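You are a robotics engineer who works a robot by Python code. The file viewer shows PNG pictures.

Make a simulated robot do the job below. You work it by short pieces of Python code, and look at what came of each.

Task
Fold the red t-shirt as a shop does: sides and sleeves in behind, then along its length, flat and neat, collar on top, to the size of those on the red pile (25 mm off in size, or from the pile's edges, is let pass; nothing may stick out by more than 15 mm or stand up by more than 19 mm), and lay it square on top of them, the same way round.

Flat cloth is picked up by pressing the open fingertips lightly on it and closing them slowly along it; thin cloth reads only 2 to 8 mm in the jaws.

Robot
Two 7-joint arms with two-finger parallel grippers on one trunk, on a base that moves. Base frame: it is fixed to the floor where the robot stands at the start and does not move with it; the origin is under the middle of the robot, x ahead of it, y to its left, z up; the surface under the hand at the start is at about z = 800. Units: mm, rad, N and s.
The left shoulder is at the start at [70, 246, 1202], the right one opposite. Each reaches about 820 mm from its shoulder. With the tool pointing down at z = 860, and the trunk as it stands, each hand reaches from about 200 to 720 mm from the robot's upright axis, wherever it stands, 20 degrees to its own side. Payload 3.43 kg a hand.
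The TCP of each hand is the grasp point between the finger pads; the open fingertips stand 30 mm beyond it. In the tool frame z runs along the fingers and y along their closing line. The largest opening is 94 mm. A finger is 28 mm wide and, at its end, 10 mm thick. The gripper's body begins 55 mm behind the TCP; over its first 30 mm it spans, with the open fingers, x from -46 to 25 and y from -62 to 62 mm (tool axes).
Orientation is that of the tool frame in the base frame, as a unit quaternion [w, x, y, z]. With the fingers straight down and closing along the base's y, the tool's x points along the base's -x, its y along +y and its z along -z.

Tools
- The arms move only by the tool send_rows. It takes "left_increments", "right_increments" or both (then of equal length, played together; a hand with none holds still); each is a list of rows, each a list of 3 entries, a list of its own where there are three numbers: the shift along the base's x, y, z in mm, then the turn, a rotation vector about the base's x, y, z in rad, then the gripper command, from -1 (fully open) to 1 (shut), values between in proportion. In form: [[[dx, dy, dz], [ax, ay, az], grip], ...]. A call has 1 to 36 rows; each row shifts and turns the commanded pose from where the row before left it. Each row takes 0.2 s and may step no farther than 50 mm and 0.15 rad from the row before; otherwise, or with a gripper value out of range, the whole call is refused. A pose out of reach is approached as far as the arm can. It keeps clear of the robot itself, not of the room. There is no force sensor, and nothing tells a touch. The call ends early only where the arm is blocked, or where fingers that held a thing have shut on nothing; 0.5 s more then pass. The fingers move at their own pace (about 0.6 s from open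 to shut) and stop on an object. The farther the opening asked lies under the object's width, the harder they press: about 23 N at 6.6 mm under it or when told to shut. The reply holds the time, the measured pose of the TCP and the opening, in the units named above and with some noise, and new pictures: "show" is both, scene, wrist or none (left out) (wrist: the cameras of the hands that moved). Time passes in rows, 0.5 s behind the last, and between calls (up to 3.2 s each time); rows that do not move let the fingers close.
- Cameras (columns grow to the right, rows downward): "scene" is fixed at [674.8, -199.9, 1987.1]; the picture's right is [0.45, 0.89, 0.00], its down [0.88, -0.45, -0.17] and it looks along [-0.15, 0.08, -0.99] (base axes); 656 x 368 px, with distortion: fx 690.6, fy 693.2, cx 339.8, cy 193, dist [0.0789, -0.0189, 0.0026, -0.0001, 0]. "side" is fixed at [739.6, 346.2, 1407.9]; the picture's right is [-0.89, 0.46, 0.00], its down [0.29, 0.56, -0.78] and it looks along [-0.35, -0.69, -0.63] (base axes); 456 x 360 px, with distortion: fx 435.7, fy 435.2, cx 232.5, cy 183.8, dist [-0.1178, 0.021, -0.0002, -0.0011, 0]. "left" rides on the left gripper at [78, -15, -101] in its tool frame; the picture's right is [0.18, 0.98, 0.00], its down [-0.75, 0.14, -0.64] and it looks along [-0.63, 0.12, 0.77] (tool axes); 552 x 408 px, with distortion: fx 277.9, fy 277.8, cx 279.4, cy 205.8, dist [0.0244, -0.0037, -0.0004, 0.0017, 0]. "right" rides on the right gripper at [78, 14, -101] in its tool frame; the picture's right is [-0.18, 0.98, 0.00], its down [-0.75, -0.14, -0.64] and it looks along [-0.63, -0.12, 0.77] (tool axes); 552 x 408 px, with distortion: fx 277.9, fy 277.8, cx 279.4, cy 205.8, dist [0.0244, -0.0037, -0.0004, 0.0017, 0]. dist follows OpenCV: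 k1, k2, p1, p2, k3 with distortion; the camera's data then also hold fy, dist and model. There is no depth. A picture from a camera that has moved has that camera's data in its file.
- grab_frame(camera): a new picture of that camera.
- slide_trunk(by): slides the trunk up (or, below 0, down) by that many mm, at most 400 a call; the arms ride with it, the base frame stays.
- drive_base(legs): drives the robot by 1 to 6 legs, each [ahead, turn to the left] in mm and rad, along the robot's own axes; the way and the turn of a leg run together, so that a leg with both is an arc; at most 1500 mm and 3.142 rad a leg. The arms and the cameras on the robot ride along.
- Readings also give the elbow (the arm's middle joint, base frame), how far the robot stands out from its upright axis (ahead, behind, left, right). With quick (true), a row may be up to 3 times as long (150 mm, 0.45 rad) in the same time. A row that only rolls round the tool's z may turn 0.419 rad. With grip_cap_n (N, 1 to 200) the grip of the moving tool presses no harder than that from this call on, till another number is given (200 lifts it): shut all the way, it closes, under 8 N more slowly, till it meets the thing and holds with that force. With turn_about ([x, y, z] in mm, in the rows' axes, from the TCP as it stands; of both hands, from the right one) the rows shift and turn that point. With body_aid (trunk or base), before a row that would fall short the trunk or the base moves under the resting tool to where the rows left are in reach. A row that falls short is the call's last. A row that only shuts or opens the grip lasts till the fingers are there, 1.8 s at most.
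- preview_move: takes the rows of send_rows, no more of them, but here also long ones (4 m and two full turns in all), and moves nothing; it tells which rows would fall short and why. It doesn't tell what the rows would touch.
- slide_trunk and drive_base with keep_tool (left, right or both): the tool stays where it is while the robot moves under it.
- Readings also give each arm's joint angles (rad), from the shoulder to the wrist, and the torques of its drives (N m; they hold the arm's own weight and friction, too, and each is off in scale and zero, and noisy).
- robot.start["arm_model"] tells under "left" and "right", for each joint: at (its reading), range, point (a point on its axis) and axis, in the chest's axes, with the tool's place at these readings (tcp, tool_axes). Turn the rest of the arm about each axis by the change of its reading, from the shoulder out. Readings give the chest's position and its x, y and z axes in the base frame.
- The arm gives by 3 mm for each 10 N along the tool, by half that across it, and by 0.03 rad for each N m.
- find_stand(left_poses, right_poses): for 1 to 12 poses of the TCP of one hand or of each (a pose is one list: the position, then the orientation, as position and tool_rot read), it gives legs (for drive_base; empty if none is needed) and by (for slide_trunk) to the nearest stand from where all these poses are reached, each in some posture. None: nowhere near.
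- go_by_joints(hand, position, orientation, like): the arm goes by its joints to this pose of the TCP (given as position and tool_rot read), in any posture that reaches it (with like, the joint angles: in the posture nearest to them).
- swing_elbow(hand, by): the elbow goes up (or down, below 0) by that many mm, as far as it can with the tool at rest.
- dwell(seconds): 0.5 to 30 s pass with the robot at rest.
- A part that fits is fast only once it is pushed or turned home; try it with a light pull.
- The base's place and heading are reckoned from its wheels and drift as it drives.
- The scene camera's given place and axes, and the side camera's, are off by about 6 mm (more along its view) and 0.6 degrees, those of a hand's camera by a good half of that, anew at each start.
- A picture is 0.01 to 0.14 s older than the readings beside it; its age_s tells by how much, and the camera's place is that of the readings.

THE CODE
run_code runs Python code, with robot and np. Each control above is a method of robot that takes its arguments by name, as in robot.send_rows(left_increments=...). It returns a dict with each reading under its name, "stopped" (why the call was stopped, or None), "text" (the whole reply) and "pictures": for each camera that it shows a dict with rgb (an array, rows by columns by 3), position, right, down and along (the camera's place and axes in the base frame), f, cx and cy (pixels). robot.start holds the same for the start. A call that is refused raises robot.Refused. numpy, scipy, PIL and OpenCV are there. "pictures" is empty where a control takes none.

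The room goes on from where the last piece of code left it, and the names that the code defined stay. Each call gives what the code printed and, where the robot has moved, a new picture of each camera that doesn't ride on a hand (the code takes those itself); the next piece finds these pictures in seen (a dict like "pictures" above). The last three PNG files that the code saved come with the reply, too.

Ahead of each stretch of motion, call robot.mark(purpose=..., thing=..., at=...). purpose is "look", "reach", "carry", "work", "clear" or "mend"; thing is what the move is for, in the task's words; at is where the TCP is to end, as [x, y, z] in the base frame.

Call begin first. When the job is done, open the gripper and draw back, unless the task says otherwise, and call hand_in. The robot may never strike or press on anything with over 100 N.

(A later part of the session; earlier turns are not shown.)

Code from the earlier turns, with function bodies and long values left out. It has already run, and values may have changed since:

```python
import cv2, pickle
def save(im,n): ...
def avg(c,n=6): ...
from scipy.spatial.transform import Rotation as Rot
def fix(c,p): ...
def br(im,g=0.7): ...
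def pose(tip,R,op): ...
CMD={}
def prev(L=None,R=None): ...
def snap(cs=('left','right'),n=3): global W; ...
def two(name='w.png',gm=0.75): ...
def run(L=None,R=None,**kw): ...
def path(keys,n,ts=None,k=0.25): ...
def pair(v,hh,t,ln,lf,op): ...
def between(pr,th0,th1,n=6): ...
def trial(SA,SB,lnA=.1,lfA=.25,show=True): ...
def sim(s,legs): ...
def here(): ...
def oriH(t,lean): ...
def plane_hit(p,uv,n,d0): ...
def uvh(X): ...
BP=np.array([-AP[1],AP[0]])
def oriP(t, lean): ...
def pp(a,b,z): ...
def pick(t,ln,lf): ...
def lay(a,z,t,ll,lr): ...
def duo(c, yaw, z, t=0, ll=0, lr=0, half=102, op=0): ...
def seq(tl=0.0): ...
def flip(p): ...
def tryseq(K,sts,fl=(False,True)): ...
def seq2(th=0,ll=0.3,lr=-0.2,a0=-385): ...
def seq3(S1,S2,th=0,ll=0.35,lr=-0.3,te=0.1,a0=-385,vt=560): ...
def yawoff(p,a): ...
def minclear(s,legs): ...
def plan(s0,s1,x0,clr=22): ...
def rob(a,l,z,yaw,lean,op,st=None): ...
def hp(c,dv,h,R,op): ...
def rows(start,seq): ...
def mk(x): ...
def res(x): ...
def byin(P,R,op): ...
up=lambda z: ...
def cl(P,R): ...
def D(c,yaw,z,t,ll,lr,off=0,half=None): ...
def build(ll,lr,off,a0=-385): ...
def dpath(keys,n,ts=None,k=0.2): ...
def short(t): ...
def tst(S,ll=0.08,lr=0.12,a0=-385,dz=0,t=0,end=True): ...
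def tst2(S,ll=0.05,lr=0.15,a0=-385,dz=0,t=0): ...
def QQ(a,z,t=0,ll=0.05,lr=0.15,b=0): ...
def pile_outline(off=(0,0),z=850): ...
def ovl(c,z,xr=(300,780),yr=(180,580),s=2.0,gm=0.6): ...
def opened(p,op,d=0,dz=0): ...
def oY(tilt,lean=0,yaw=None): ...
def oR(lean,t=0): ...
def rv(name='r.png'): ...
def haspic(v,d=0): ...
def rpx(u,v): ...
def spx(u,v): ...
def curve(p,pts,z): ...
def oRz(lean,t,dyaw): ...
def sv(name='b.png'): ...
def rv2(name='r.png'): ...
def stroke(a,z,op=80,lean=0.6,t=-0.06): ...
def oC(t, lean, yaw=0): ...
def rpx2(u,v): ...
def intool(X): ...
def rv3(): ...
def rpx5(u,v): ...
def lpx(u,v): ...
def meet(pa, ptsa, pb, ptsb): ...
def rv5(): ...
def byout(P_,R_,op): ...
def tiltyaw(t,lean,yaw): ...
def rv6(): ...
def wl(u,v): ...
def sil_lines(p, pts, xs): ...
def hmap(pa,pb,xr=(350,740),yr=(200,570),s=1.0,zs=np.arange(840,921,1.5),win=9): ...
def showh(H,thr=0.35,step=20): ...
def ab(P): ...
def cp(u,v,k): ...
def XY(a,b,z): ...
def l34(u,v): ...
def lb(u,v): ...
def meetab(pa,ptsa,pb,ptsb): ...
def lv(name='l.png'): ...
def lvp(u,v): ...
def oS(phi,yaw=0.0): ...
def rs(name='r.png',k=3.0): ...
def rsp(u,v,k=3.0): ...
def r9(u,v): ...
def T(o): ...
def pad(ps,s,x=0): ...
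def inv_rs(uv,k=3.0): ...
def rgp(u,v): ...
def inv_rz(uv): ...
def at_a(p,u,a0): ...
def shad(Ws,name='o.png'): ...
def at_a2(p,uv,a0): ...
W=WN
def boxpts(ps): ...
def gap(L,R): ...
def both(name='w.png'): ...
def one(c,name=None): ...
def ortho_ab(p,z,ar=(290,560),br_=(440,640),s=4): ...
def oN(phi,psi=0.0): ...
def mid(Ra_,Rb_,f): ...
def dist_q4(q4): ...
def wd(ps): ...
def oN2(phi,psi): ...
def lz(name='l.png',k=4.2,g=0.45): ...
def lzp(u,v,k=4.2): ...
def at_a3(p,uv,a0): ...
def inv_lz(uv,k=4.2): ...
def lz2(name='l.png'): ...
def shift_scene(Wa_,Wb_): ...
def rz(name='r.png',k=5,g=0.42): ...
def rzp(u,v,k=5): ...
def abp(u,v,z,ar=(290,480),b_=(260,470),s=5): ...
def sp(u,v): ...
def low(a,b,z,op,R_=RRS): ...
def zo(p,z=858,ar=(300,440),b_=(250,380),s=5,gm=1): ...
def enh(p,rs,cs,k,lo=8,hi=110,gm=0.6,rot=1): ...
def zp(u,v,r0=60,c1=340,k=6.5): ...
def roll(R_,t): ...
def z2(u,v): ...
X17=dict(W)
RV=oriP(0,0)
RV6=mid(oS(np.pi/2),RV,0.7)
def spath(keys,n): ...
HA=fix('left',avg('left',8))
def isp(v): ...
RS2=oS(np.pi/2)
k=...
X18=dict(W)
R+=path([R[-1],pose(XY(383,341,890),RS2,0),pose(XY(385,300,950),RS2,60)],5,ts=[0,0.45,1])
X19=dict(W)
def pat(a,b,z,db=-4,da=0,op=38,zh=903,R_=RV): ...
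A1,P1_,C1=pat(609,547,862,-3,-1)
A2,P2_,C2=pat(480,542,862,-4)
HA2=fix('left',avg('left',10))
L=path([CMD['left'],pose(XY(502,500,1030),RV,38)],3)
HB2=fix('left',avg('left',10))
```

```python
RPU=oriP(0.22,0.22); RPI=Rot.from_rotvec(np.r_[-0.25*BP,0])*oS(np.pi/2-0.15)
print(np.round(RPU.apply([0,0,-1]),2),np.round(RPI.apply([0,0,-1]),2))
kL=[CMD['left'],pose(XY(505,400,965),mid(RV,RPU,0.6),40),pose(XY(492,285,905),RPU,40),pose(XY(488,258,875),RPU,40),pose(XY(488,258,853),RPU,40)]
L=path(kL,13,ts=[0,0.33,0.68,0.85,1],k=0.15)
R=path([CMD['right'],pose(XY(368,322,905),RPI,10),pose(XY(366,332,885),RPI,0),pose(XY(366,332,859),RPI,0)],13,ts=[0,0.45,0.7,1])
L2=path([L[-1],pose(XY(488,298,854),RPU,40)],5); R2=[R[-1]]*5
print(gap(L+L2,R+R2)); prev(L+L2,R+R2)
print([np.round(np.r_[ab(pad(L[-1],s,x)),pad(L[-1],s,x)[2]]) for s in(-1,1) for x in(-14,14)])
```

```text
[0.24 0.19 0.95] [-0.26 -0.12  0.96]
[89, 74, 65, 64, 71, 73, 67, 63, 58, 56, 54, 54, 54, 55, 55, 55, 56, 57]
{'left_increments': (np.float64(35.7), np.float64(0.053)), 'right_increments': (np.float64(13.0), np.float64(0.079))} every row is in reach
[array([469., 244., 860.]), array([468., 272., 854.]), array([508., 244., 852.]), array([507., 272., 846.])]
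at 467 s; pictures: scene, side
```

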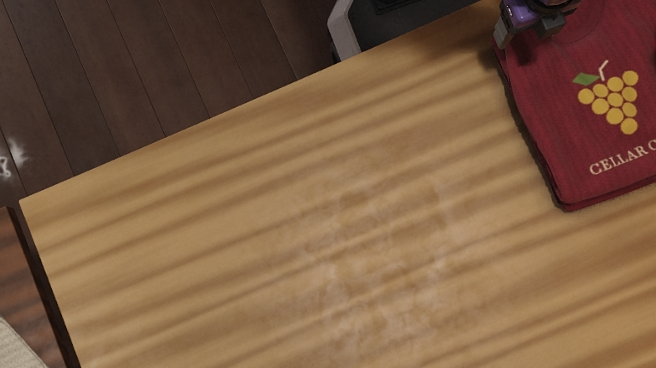

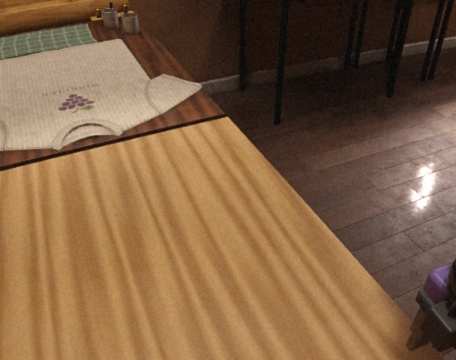

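```python
RPU=oriP(0.07,0.22); RPI=Rot.from_rotvec(np.r_[-0.36*BP,0])*oS(np.pi/2-0.15)
kL=[CMD['left'],pose(XY(510,400,965),mid(RV,RPU,0.6),40),pose(XY(494,285,908),RPU,40),pose(XY(488,258,878),RPU,40),pose(XY(488,259,856),RPU,40)]
L=path(kL,12,ts=[0,0.33,0.68,0.85,1],k=0.15)
R=path([CMD['right'],pose(XY(366,322,905),RPI,10),pose(XY(368,332,887),RPI,0),pose(XY(368,332,863),RPI,0)],12,ts=[0,0.45,0.7,1])
L2=path([L[-1],pose(XY(488,298,856),RPU,40)],5); R2=[R[-1]]*5
print(gap(L+L2,R+R2),[np.round(np.r_[ab(pad(L2[-1],s,14)),pad(L2[-1],s,14)[2]]) for s in(-1,1)])
robot.mark(purpose='mend',thing='red t-shirt',at=L2[-1][0].tolist())
run(L+L2,R+R2); snap(('left','right','scene'),6); X20=dict(W); two('w.png',0.6)
save(np.hstack([ortho_ab(X['scene'],865,(300,690),(250,460),3) for X in (X17,X20)]),'a.png'); print(shift_scene(X17,W))
```

```text
[88, 73, 68, 75, 79, 73, 63, 56, 52, 48, 48, 48, 49, 49, 48, 49, 50] [array([468., 312., 854.]), array([508., 312., 852.])]
t 470.7 stopped None base [88.9, 360.3, -0.106] chest [87.0, 362.0, 1253.4]
left [522.7, 245.5, 885.9] err [ 1.4 -1.7  0.7] roterr [ 0.    -0.    -0.001] open 39.6 q [1.876, -0.19, 0.621, 1.442, -0.454, -0.634, -0.485] tau [14.68, 3.73, 4.71, -3.45, 0.04, 0.05, 0.09] elb [449.0, 498.0, 1315.0]
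right [392.2, 285.6, 890.6] err [-0.1  0.6 -0.2] roterr [ 0.006  0.001 -0.003] open 0.0 q [1.892, 0.112, 0.674, 2.304, -2.173, -1.037, 2.815] tau [10.87, 0.87, 4.5, 1.11, -0.08, -0.17, 0.07] elb [408.0, 65.0, 1323.0]
[(0.800000011920929, 0.699999988079071), (0.20000000298023224, 0.8999999761581421), (-41.400001525878906, 10.0), (-0.800000011920929, 0.30000001192092896), (0.0, 0.800000011920929)]
at 472 s; pictures: scene, side, w.png, a.png
```

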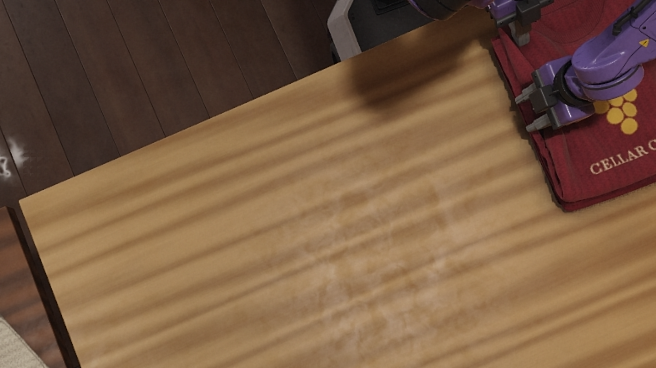

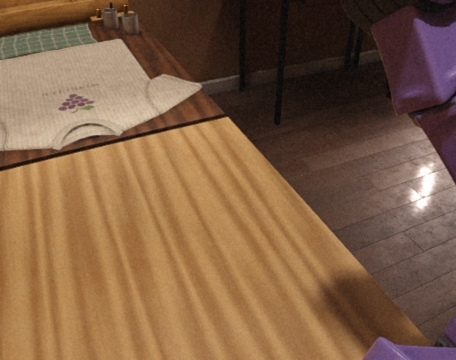

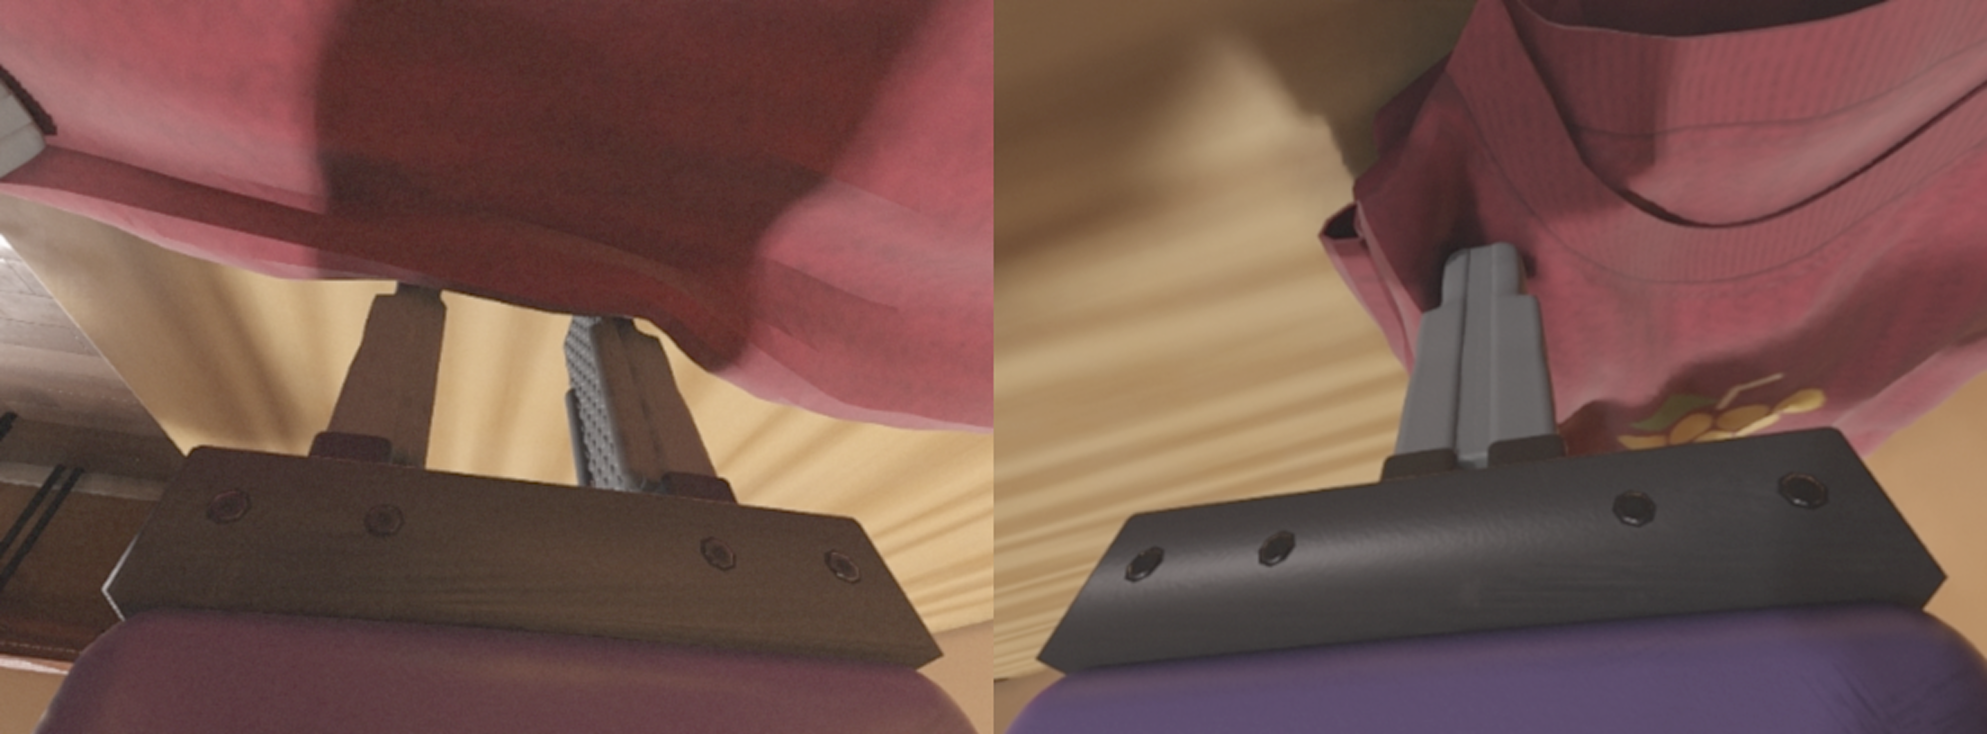

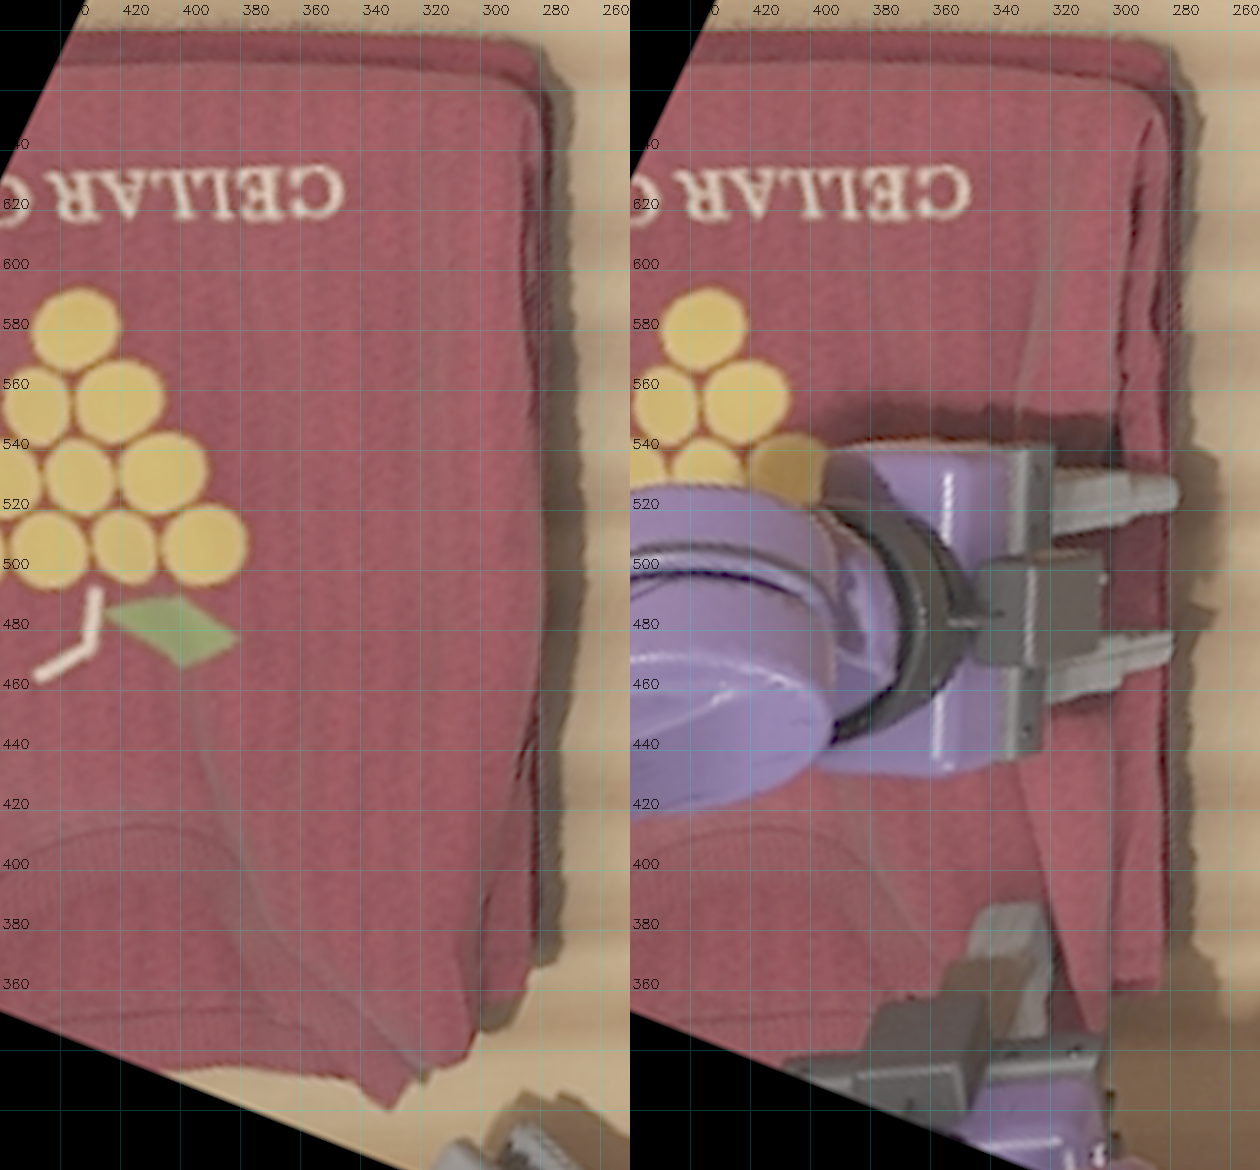

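```python
L=path([CMD['left'],pose(XY(488,268,858),RPU,40),pose(XY(494,250,885),RPU,40),pose(XY(505,235,925),RPU,60)],8,ts=[0,0.5,0.75,1])
robot.mark(purpose='mend',thing='red t-shirt',at=L[-1][0].tolist())
run(L); snap(('left','right','scene'),8); X21=dict(W); two('w.png',0.6); print(ab(W['left']['position']),W['left']['position'][2])
save(np.hstack([ortho_ab(X['scene'],865,(300,690),(250,400),3) for X in (X19,X21)]+[ortho_ab(W['left'],865,(300,690),(250,400),3)]),'a.png'); print(shift_scene(X17,W))
```

```text
t 474.1 stopped None base [88.9, 360.3, -0.106] chest [87.0, 361.9, 1253.4]
left [532.5, 182.0, 955.0] err [ 1.4 -0.7  0.8] roterr [ 0.001 -0.007  0.002] open 59.7 q [1.946, -0.284, 0.731, 1.276, -0.318, -0.862, -0.394] tau [14.45, 5.08, 4.85, -5.2, 0.26, 0.05, 0.04] elb [432.0, 471.0, 1333.0]
right [392.2, 285.6, 890.5] err [-0.1  0.6 -0.3] roterr [ 0.006  0.001 -0.003] open 0.0 q [1.892, 0.112, 0.674, 2.304, -2.171, -1.037, 2.815] tau [10.91, 1.34, 4.4, 1.38, -0.13, -0.24, 0.05] elb [408.0, 65.0, 1323.0]
[498.6 340.4] 1037.1094367519602
[(0.699999988079071, 0.4000000059604645), (0.4000000059604645, 0.30000001192092896), None, (-3.0999999046325684, -0.699999988079071), (0.0, 0.30000001192092896)]
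at 474 s; pictures: scene, side, w.png, a.png
```

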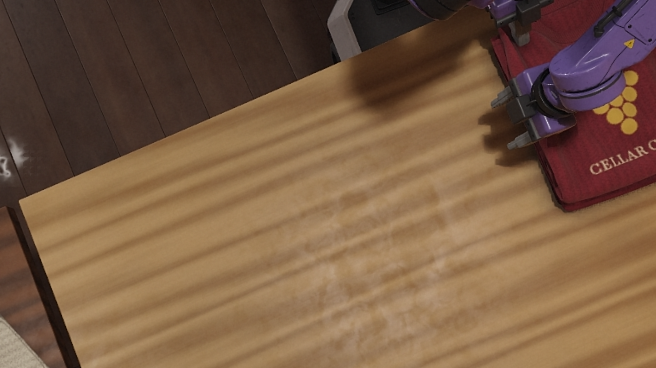

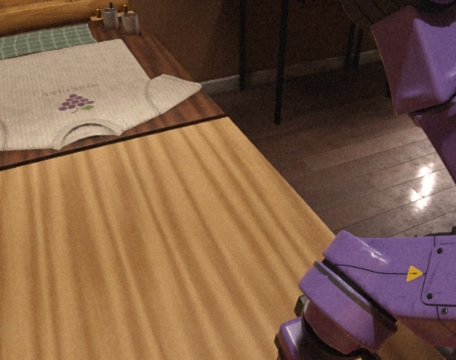

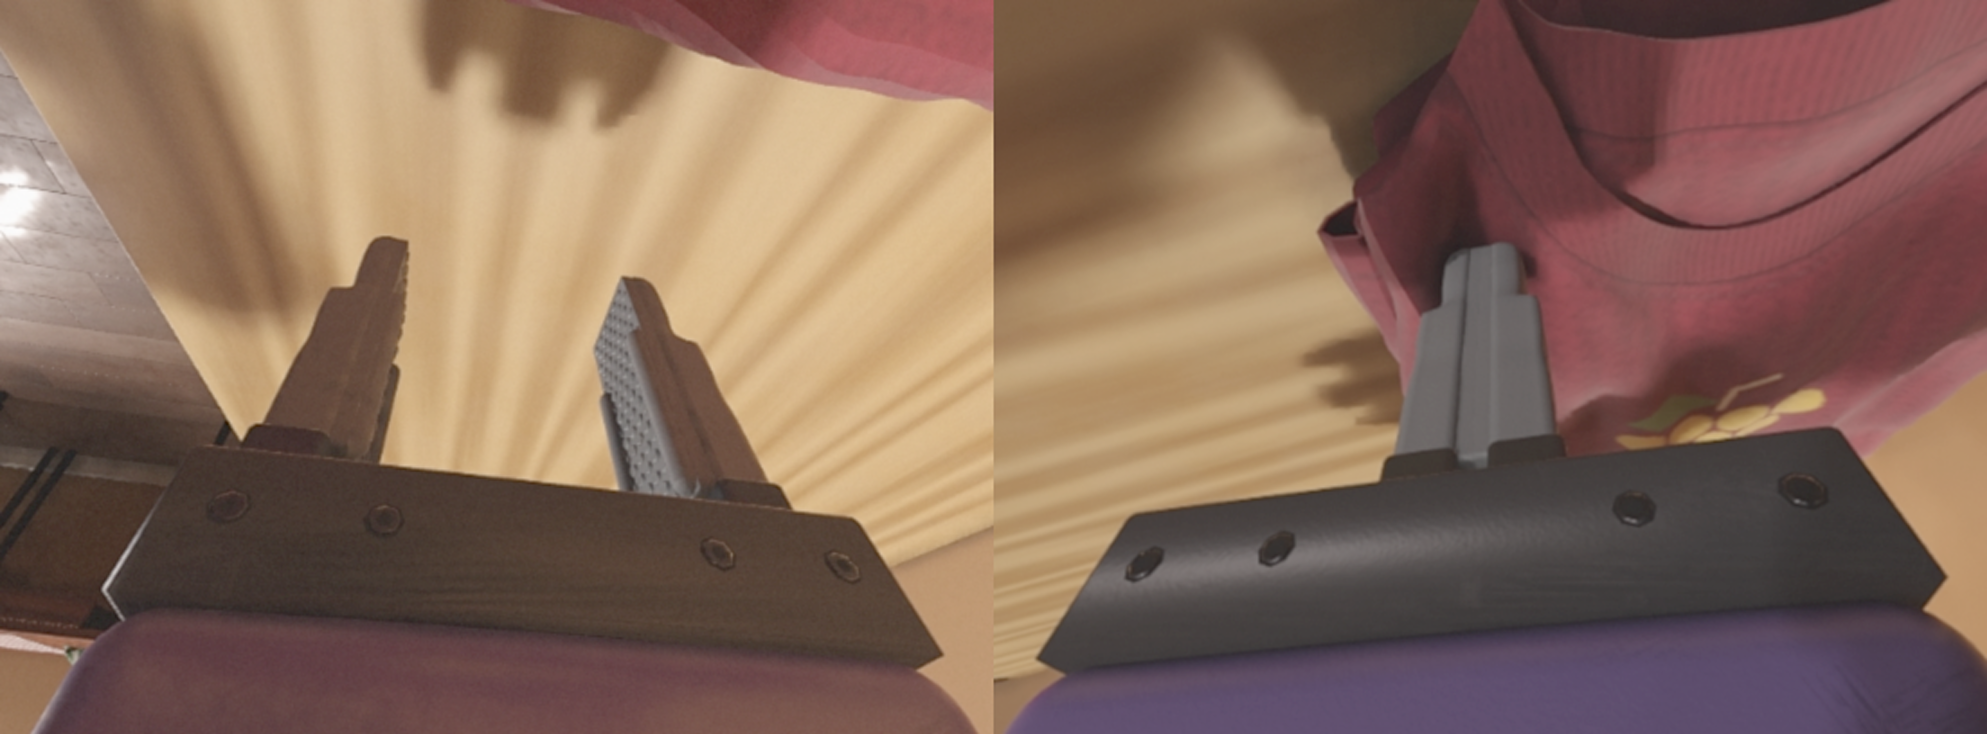

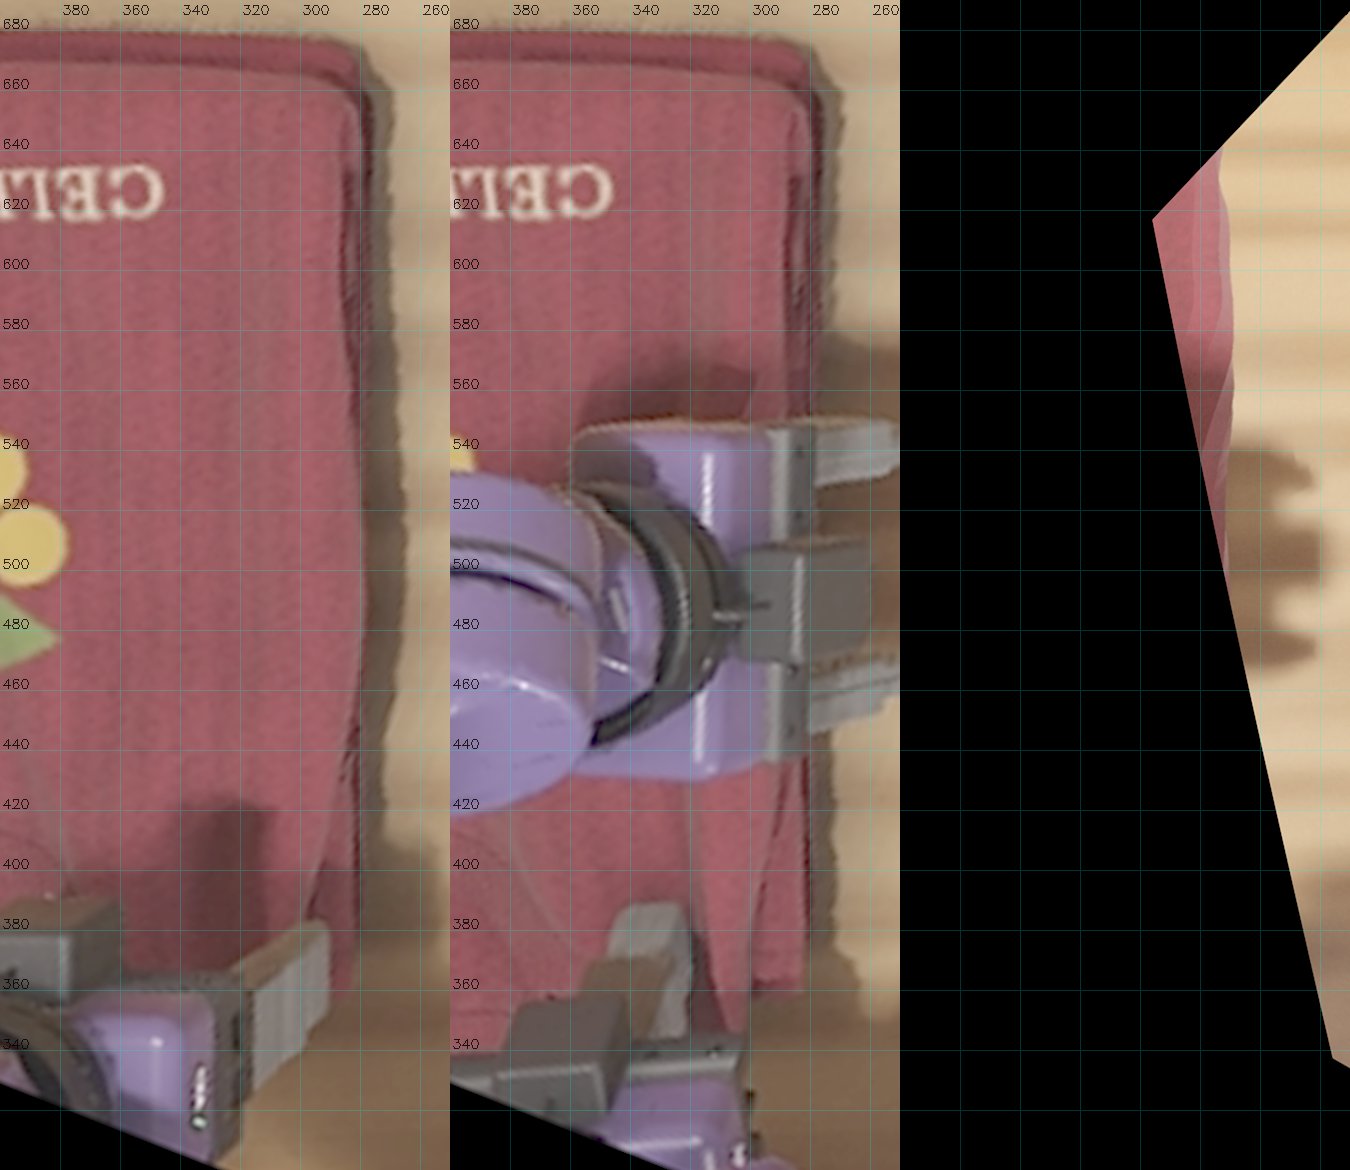

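```python
L=path([CMD['left'],pose(XY(525,275,975),mid(RPU,RV,0.5),85),pose(XY(540,355,1015),RV,94)],9,ts=[0,0.5,1])
R=path([CMD['right'],pose(XY(366,331,892),RPI,0),pose(XY(366,300,935),mid(RPI,RS2,0.5),60),pose(XY(385,268,975),RS2,94)],9,ts=[0,0.33,0.7,1])
print(gap(L,R))
robot.mark(purpose='clear',thing='red t-shirt',at=L[-1][0].tolist())
run(L,R); snap(('left','right','scene'),10); X22=dict(W)
L=path([CMD['left'],pose(XY(535,435,1030),RV,94)],4)
robot.mark(purpose='clear',thing='red t-shirt',at=L[-1][0].tolist())
run(L); snap(('left','right','scene'),10); X23=dict(W)
showh(hmap(X22['left'],X23['left'],xr=(360,740),yr=(200,380),zs=np.arange(850,905,1.0),win=7),0.35,10)
save(np.hstack([ortho_ab(X18['right'],865,(300,690),(260,400),3),ortho_ab(X23['right'],865,(300,690),(260,400),3),ortho_ab(X22['left'],872,(300,690),(260,400),3),ortho_ab(X23['scene'],865,(300,690),(260,400),3)]),'a.png')
save(cv2.resize(br(np.hstack([X22['left']['rgb'],X23['left']['rgb']]),0.6),None,fx=1.8,fy=1.8,interpolation=cv2.INTER_CUBIC),'w.png')
```

```text
[77, 78, 82, 83, 80, 73, 59, 47, 44]
t 476.5 stopped None base [88.9, 360.3, -0.106] chest [87.1, 361.7, 1253.6]
left [577.8, 290.6, 1045.6] err [ 1.2 -1.1  0.6] roterr [-0.002 -0.007  0.003] open 93.7 q [2.241, -0.098, 0.693, 1.491, -0.307, -1.094, -0.354] tau [14.44, 5.39, 3.9, -5.65, 0.09, -0.1, 0.08] elb [415.0, 526.0, 1414.0]
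right [412.0, 223.4, 1004.8] err [-0.8  0.6 -0.2] roterr [0.006 0.002 0.001] open 94.1 q [2.292, 0.436, 0.733, 2.306, -1.045, -0.96, 1.737] tau [11.23, -0.02, 5.13, -2.27, 0.05, -0.03, 0.09] elb [335.0, -18.0, 1416.0]
t 477.9 stopped None base [88.9, 360.3, -0.106] chest [86.9, 362.0, 1253.6]
left [582.4, 370.7, 1060.6] err [ 1.7 -1.1  0.6] roterr [-0.002 -0.007  0.003] open 93.7 q [2.353, 0.098, 0.616, 1.696, -0.365, -1.044, -0.449] tau [14.13, 3.9, 3.98, -5.43, 0.1, -0.11, 0.06] elb [406.0, 586.0, 1441.0]
right [412.0, 223.6, 1005.1] err [-0.8  0.8  0.1] roterr [0.004 0.002 0.001] open 94.1 q [2.292, 0.436, 0.733, 2.306, -1.045, -0.96, 1.738] tau [11.12, -0.25, 5.02, -1.93, 0.09, -0.03, 0.05] elb [335.0, -18.0, 1416.0]
   x 360 350 340 330 320 310 300 290 280 270 260 250 240 230 220 210
 720   .   .   .   .   .   .   .   .   .   .   .   . 104   .   .   .
 710   .  59  64  67  59  55  52  50   .   .   .   .   .   .   .  68
 700   .  78  74  72  73  72  66   .  50   .   .   .   .   .   .   .
 690 101 104  76  76  77  76  75  71  67  63  61  55  51   .   .   .
 680  78  77  76  77  77  77  77  76  73  71  69  68  66  64   .   .
 670   .  72  74  76  77  77  77  75  72  70  69  69  71  68  66   .
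 660   .  70  70   .  74  75   .   .  71  69  68  69  73  71  69   .
 650   .   .  69  70  73  75   .  73  70  67  67  71  74  72   .  95
 640   .   .  67  69  70  74  73  71  69  67  67  71  74  73   .   .
 630   .   .  67  67  69  70  71  68  69  67  67  71  76  75   .   .
 620   .  67  69  69  69  70  72  69  70  67  67  73  77  77   .   .
 610   .  68  71  69  68  70  72 104  70  66  67  75  79  78   .  76
 600   .  76  75  71  68  68  73 104  69  66  68  75  79  78   .   .
 590   .  79  77  72  68  68  68   .  70  67  71  75  80  79   .   .
 580   .  81  78  72  68  65  65   .   .  68  73  77  79  78   .   .
 570   .  82  76  74  69  68  66   .   .  67  76  79  79   .   .   .
 560   .  78  77  75  72  72  69   .  70  69  78  81  79   .   .   .
 550   .  75  76  74  72  73  71  70  70  71  81  83  81   .   .   .
 540   .  73  75  74  72  73  71  70  70  71  81  85  83   .   .   .
 530   .  72  75  74  72  72  70  70  70  71  77  84  83   .   .   .
 520   .   .   .  75  71  73  71  70  70  72  85  84  80   .   .   .
 510   .   .   .   .  74  74  72  72  72  73  85  83  79   .   .   .
 500   .   .   .  80  72  71  71  72  73  78  82  80   .   .   .   .
 490   .   .   .  77  71  67   .   .   .   .  78   .   .   . 102  90
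 480   .   . 104  76  70  65   .   .   .   .   . 104   .   .   .  92
 470   .   . 104  76  73   .   .   .   .   .   .   .  96  75  69  86
 460   .   .   .  75  75  75   .   .   .   .   .   .   .   .  63  61
 450   .   .   .  74  75  76  79  80   .   .   .   .   .   .   .  54
 440   .   .   .  74  76  77  77  77  73  65   .   .   .   .   .   .
 430   .   .   .  75  75  76  75  74  79   .   .   .   .   .   .   .
 420   .   .  69  71  74  75  72  72  79  79   . 104   .   .   .   .
 410   .   .  69  70  73  73  71  70  72  76 104  99  89  78   .  50
 400   .   .  84  72  72  71  69  69  68  77  98  94  87  76  68   .
 390   .   .   .  71  69  68  66  66  68  76  77  84  81  71  63  52
 380   .   .   .  64  64  64  63  63  71  74  73  69  67  67  58  50
 370   .   .   .  58  59  58  63  63  69  70  69  64  53  52  53  50
at 478 s; pictures: scene, side, a.png, w.png
```

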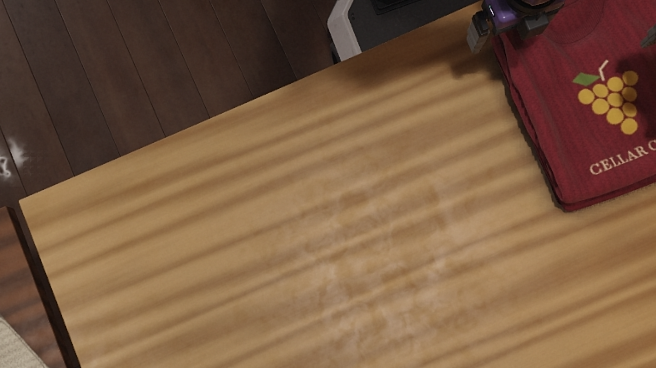

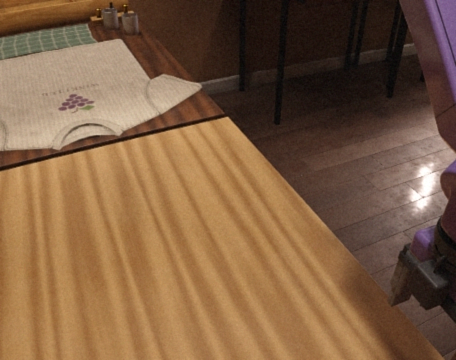

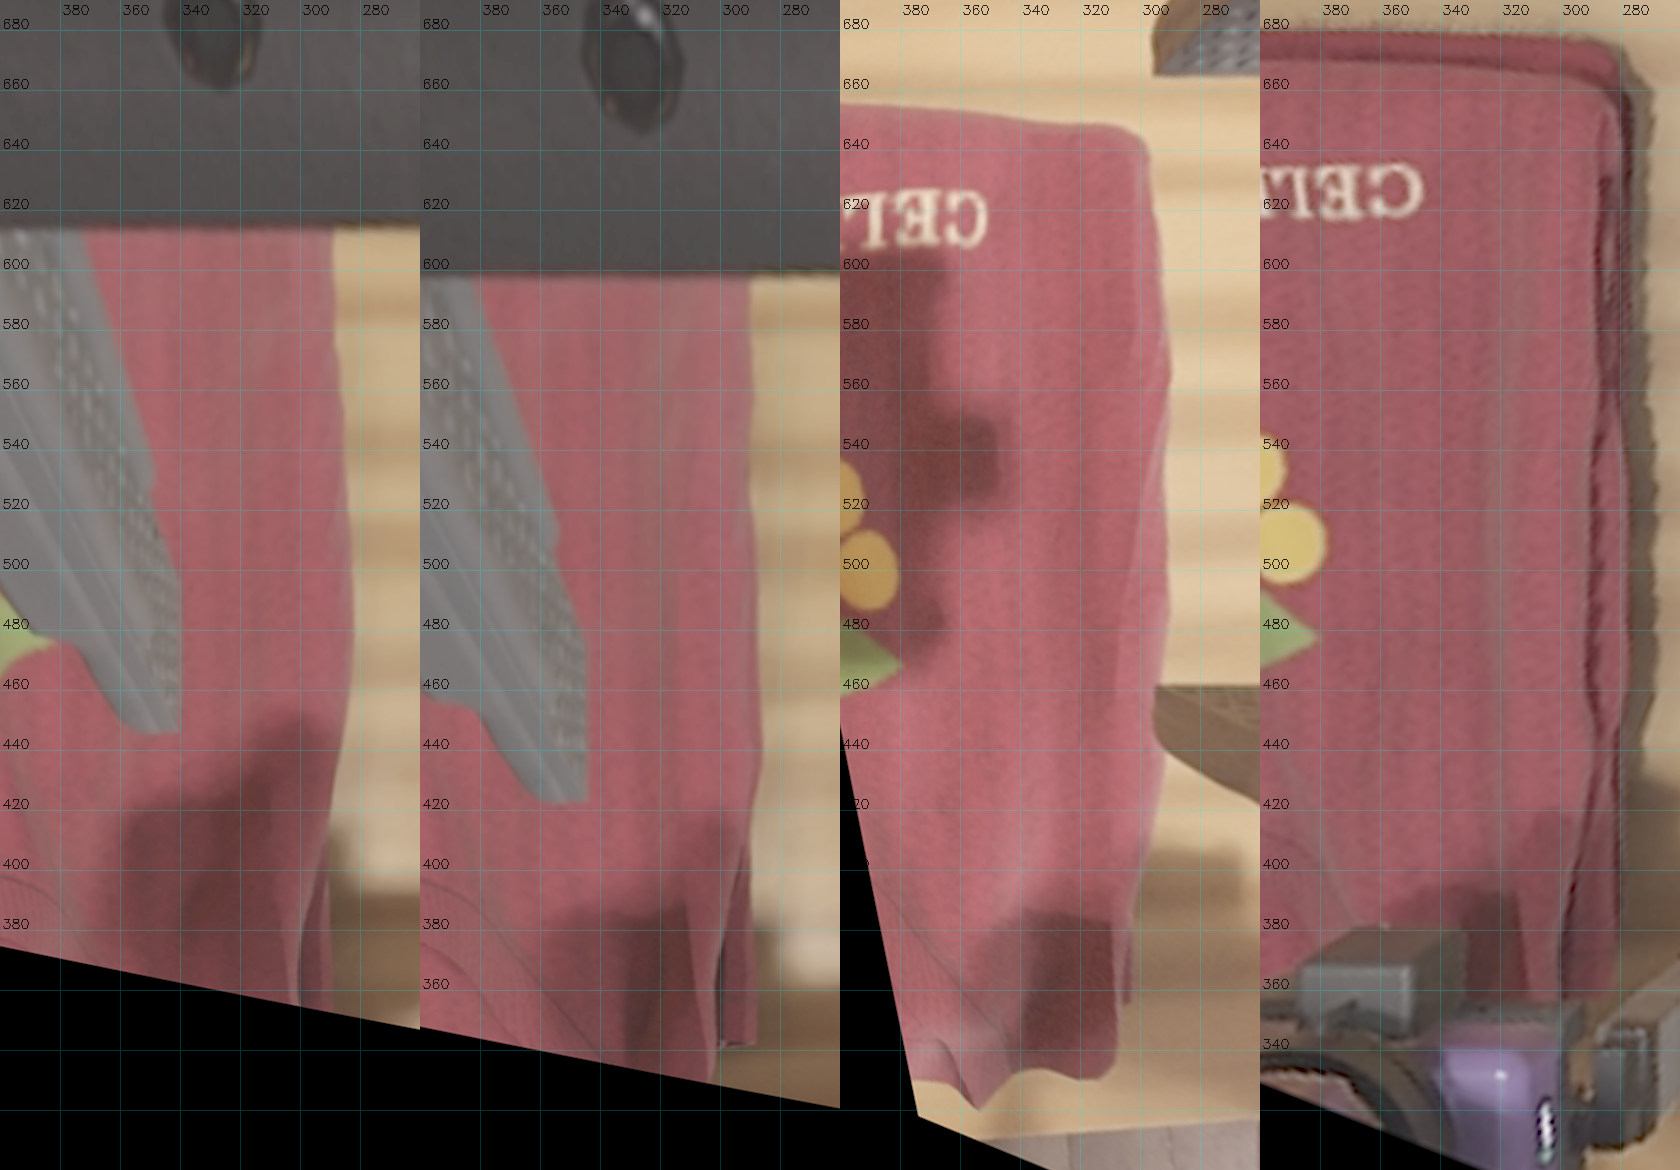

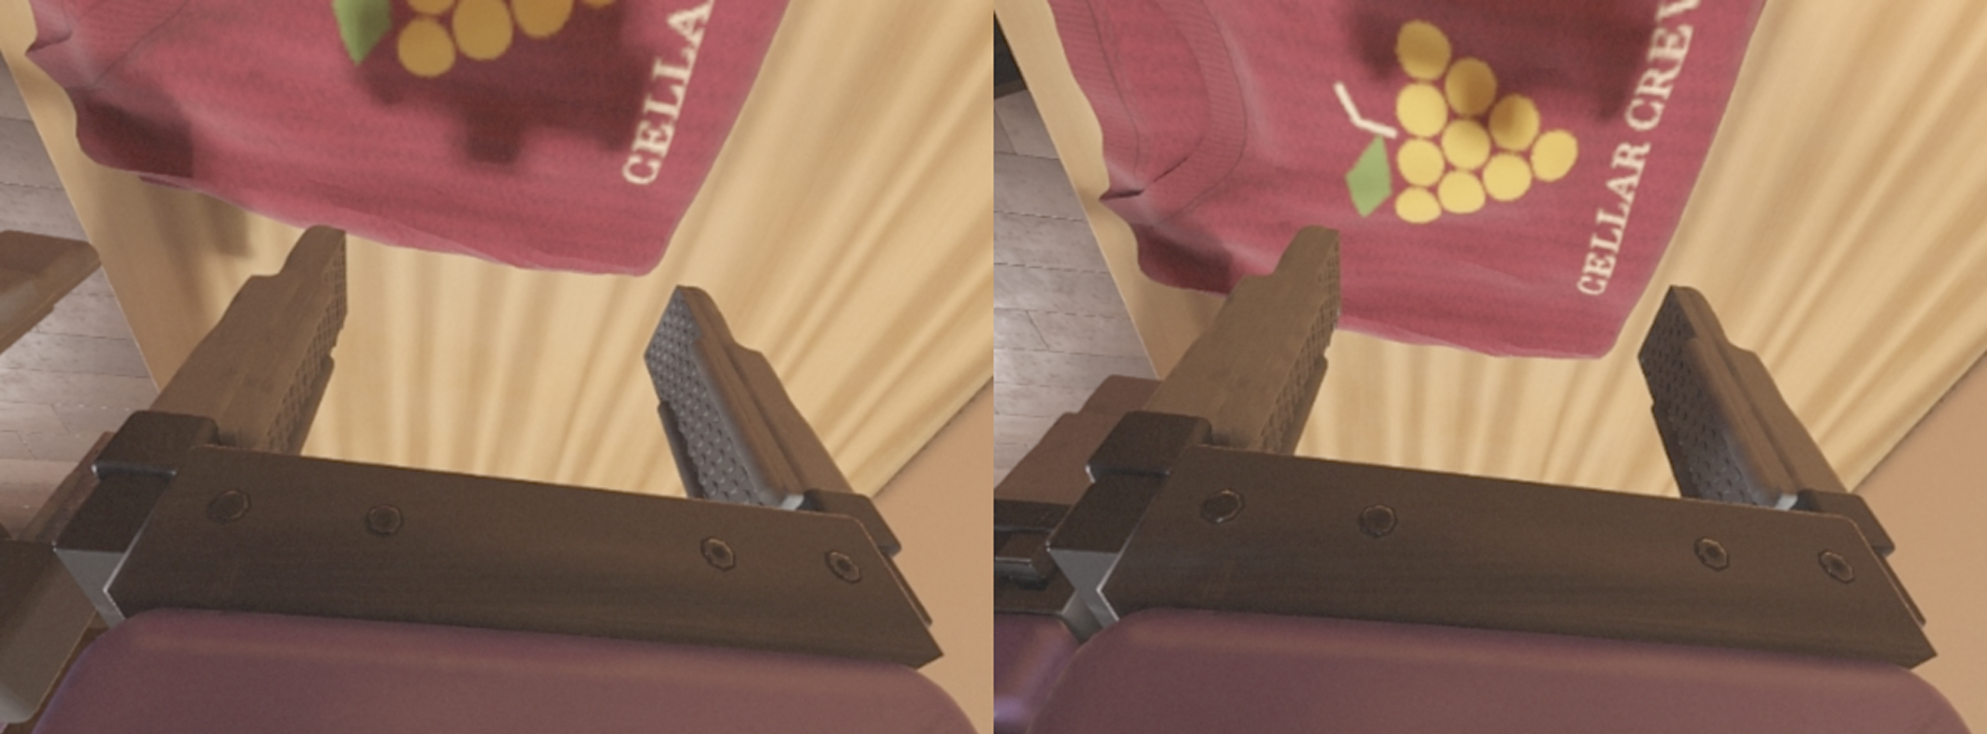

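```python
L=path([CMD['left'],pose(XY(455,480,1035),RV,94),pose(XY(392,530,1030),oriP(0.12,0),94)],6,ts=[0,0.5,1]); print([wd(p) for p in L])
R=path([CMD['right'],pose(XY(400,170,1030),RS2,94)],6)
robot.mark(purpose='clear',thing='red t-shirt',at=L[-1][0].tolist())
run(L,R); snap(('left','right','scene'),10); X24=dict(W); print(ab(W['left']['position']),W['left']['position'][2])
save(ortho_ab(W['left'],858,(285,560),(320,620),4),'a.png'); two('w.png',0.6); save(ovl('scene',862),'o.png')
for nm,uv in {'top corner':(330,925),'flap corner':(320,1100),'flap mid':(580,1140),'flap in':(790,1205)}.items(): print(nm,[at_a3(X17['left'],lzp(*uv),a0) for a0 in (315,325,335)])
```

```text
[443, 405, 366, 337, 320, 316]
t 479.7 stopped None base [88.9, 360.3, -0.106] chest [87.1, 361.8, 1253.9]
left [454.0, 480.7, 1059.9] err [ 1.1 -1.2  0.1] roterr [-0.001 -0.007  0.003] open 93.7 q [2.66, 0.386, 0.454, 2.285, -0.469, -0.937, -0.445] tau [9.12, -0.27, 3.82, -4.3, 0.19, -0.16, 0.09] elb [343.0, 679.0, 1484.0]
right [416.6, 124.5, 1060.0] err [-0.   0.8  0. ] roterr [0.006 0.002 0.001] open 94.1 q [2.569, 0.845, 0.536, 2.389, -0.906, -1.218, 1.459] tau [9.79, -3.91, 5.45, -2.61, 0.16, -0.07, 0.1] elb [238.0, -110.0, 1411.0]
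[393.2 608.7] 1161.8240892670256
top corner [([315.0, 557.5], 858.8), ([325.0, 563.3], 851.0), ([335.0, 569.0], 843.2)]
flap corner [([315.0, 561.5], 831.3), ([325.0, 567.6], 820.8), ([335.0, 573.7], 810.4)]
flap mid [([315.0, 526.9], 836.2), ([325.0, 529.7], 826.3), ([335.0, 532.5], 816.3)]
flap in [([315.0, 503.6], 835.2), ([325.0, 504.2], 825.1), ([335.0, 504.8], 815.0)]
at 480 s; pictures: scene, side, a.png, w.png, o.png
```

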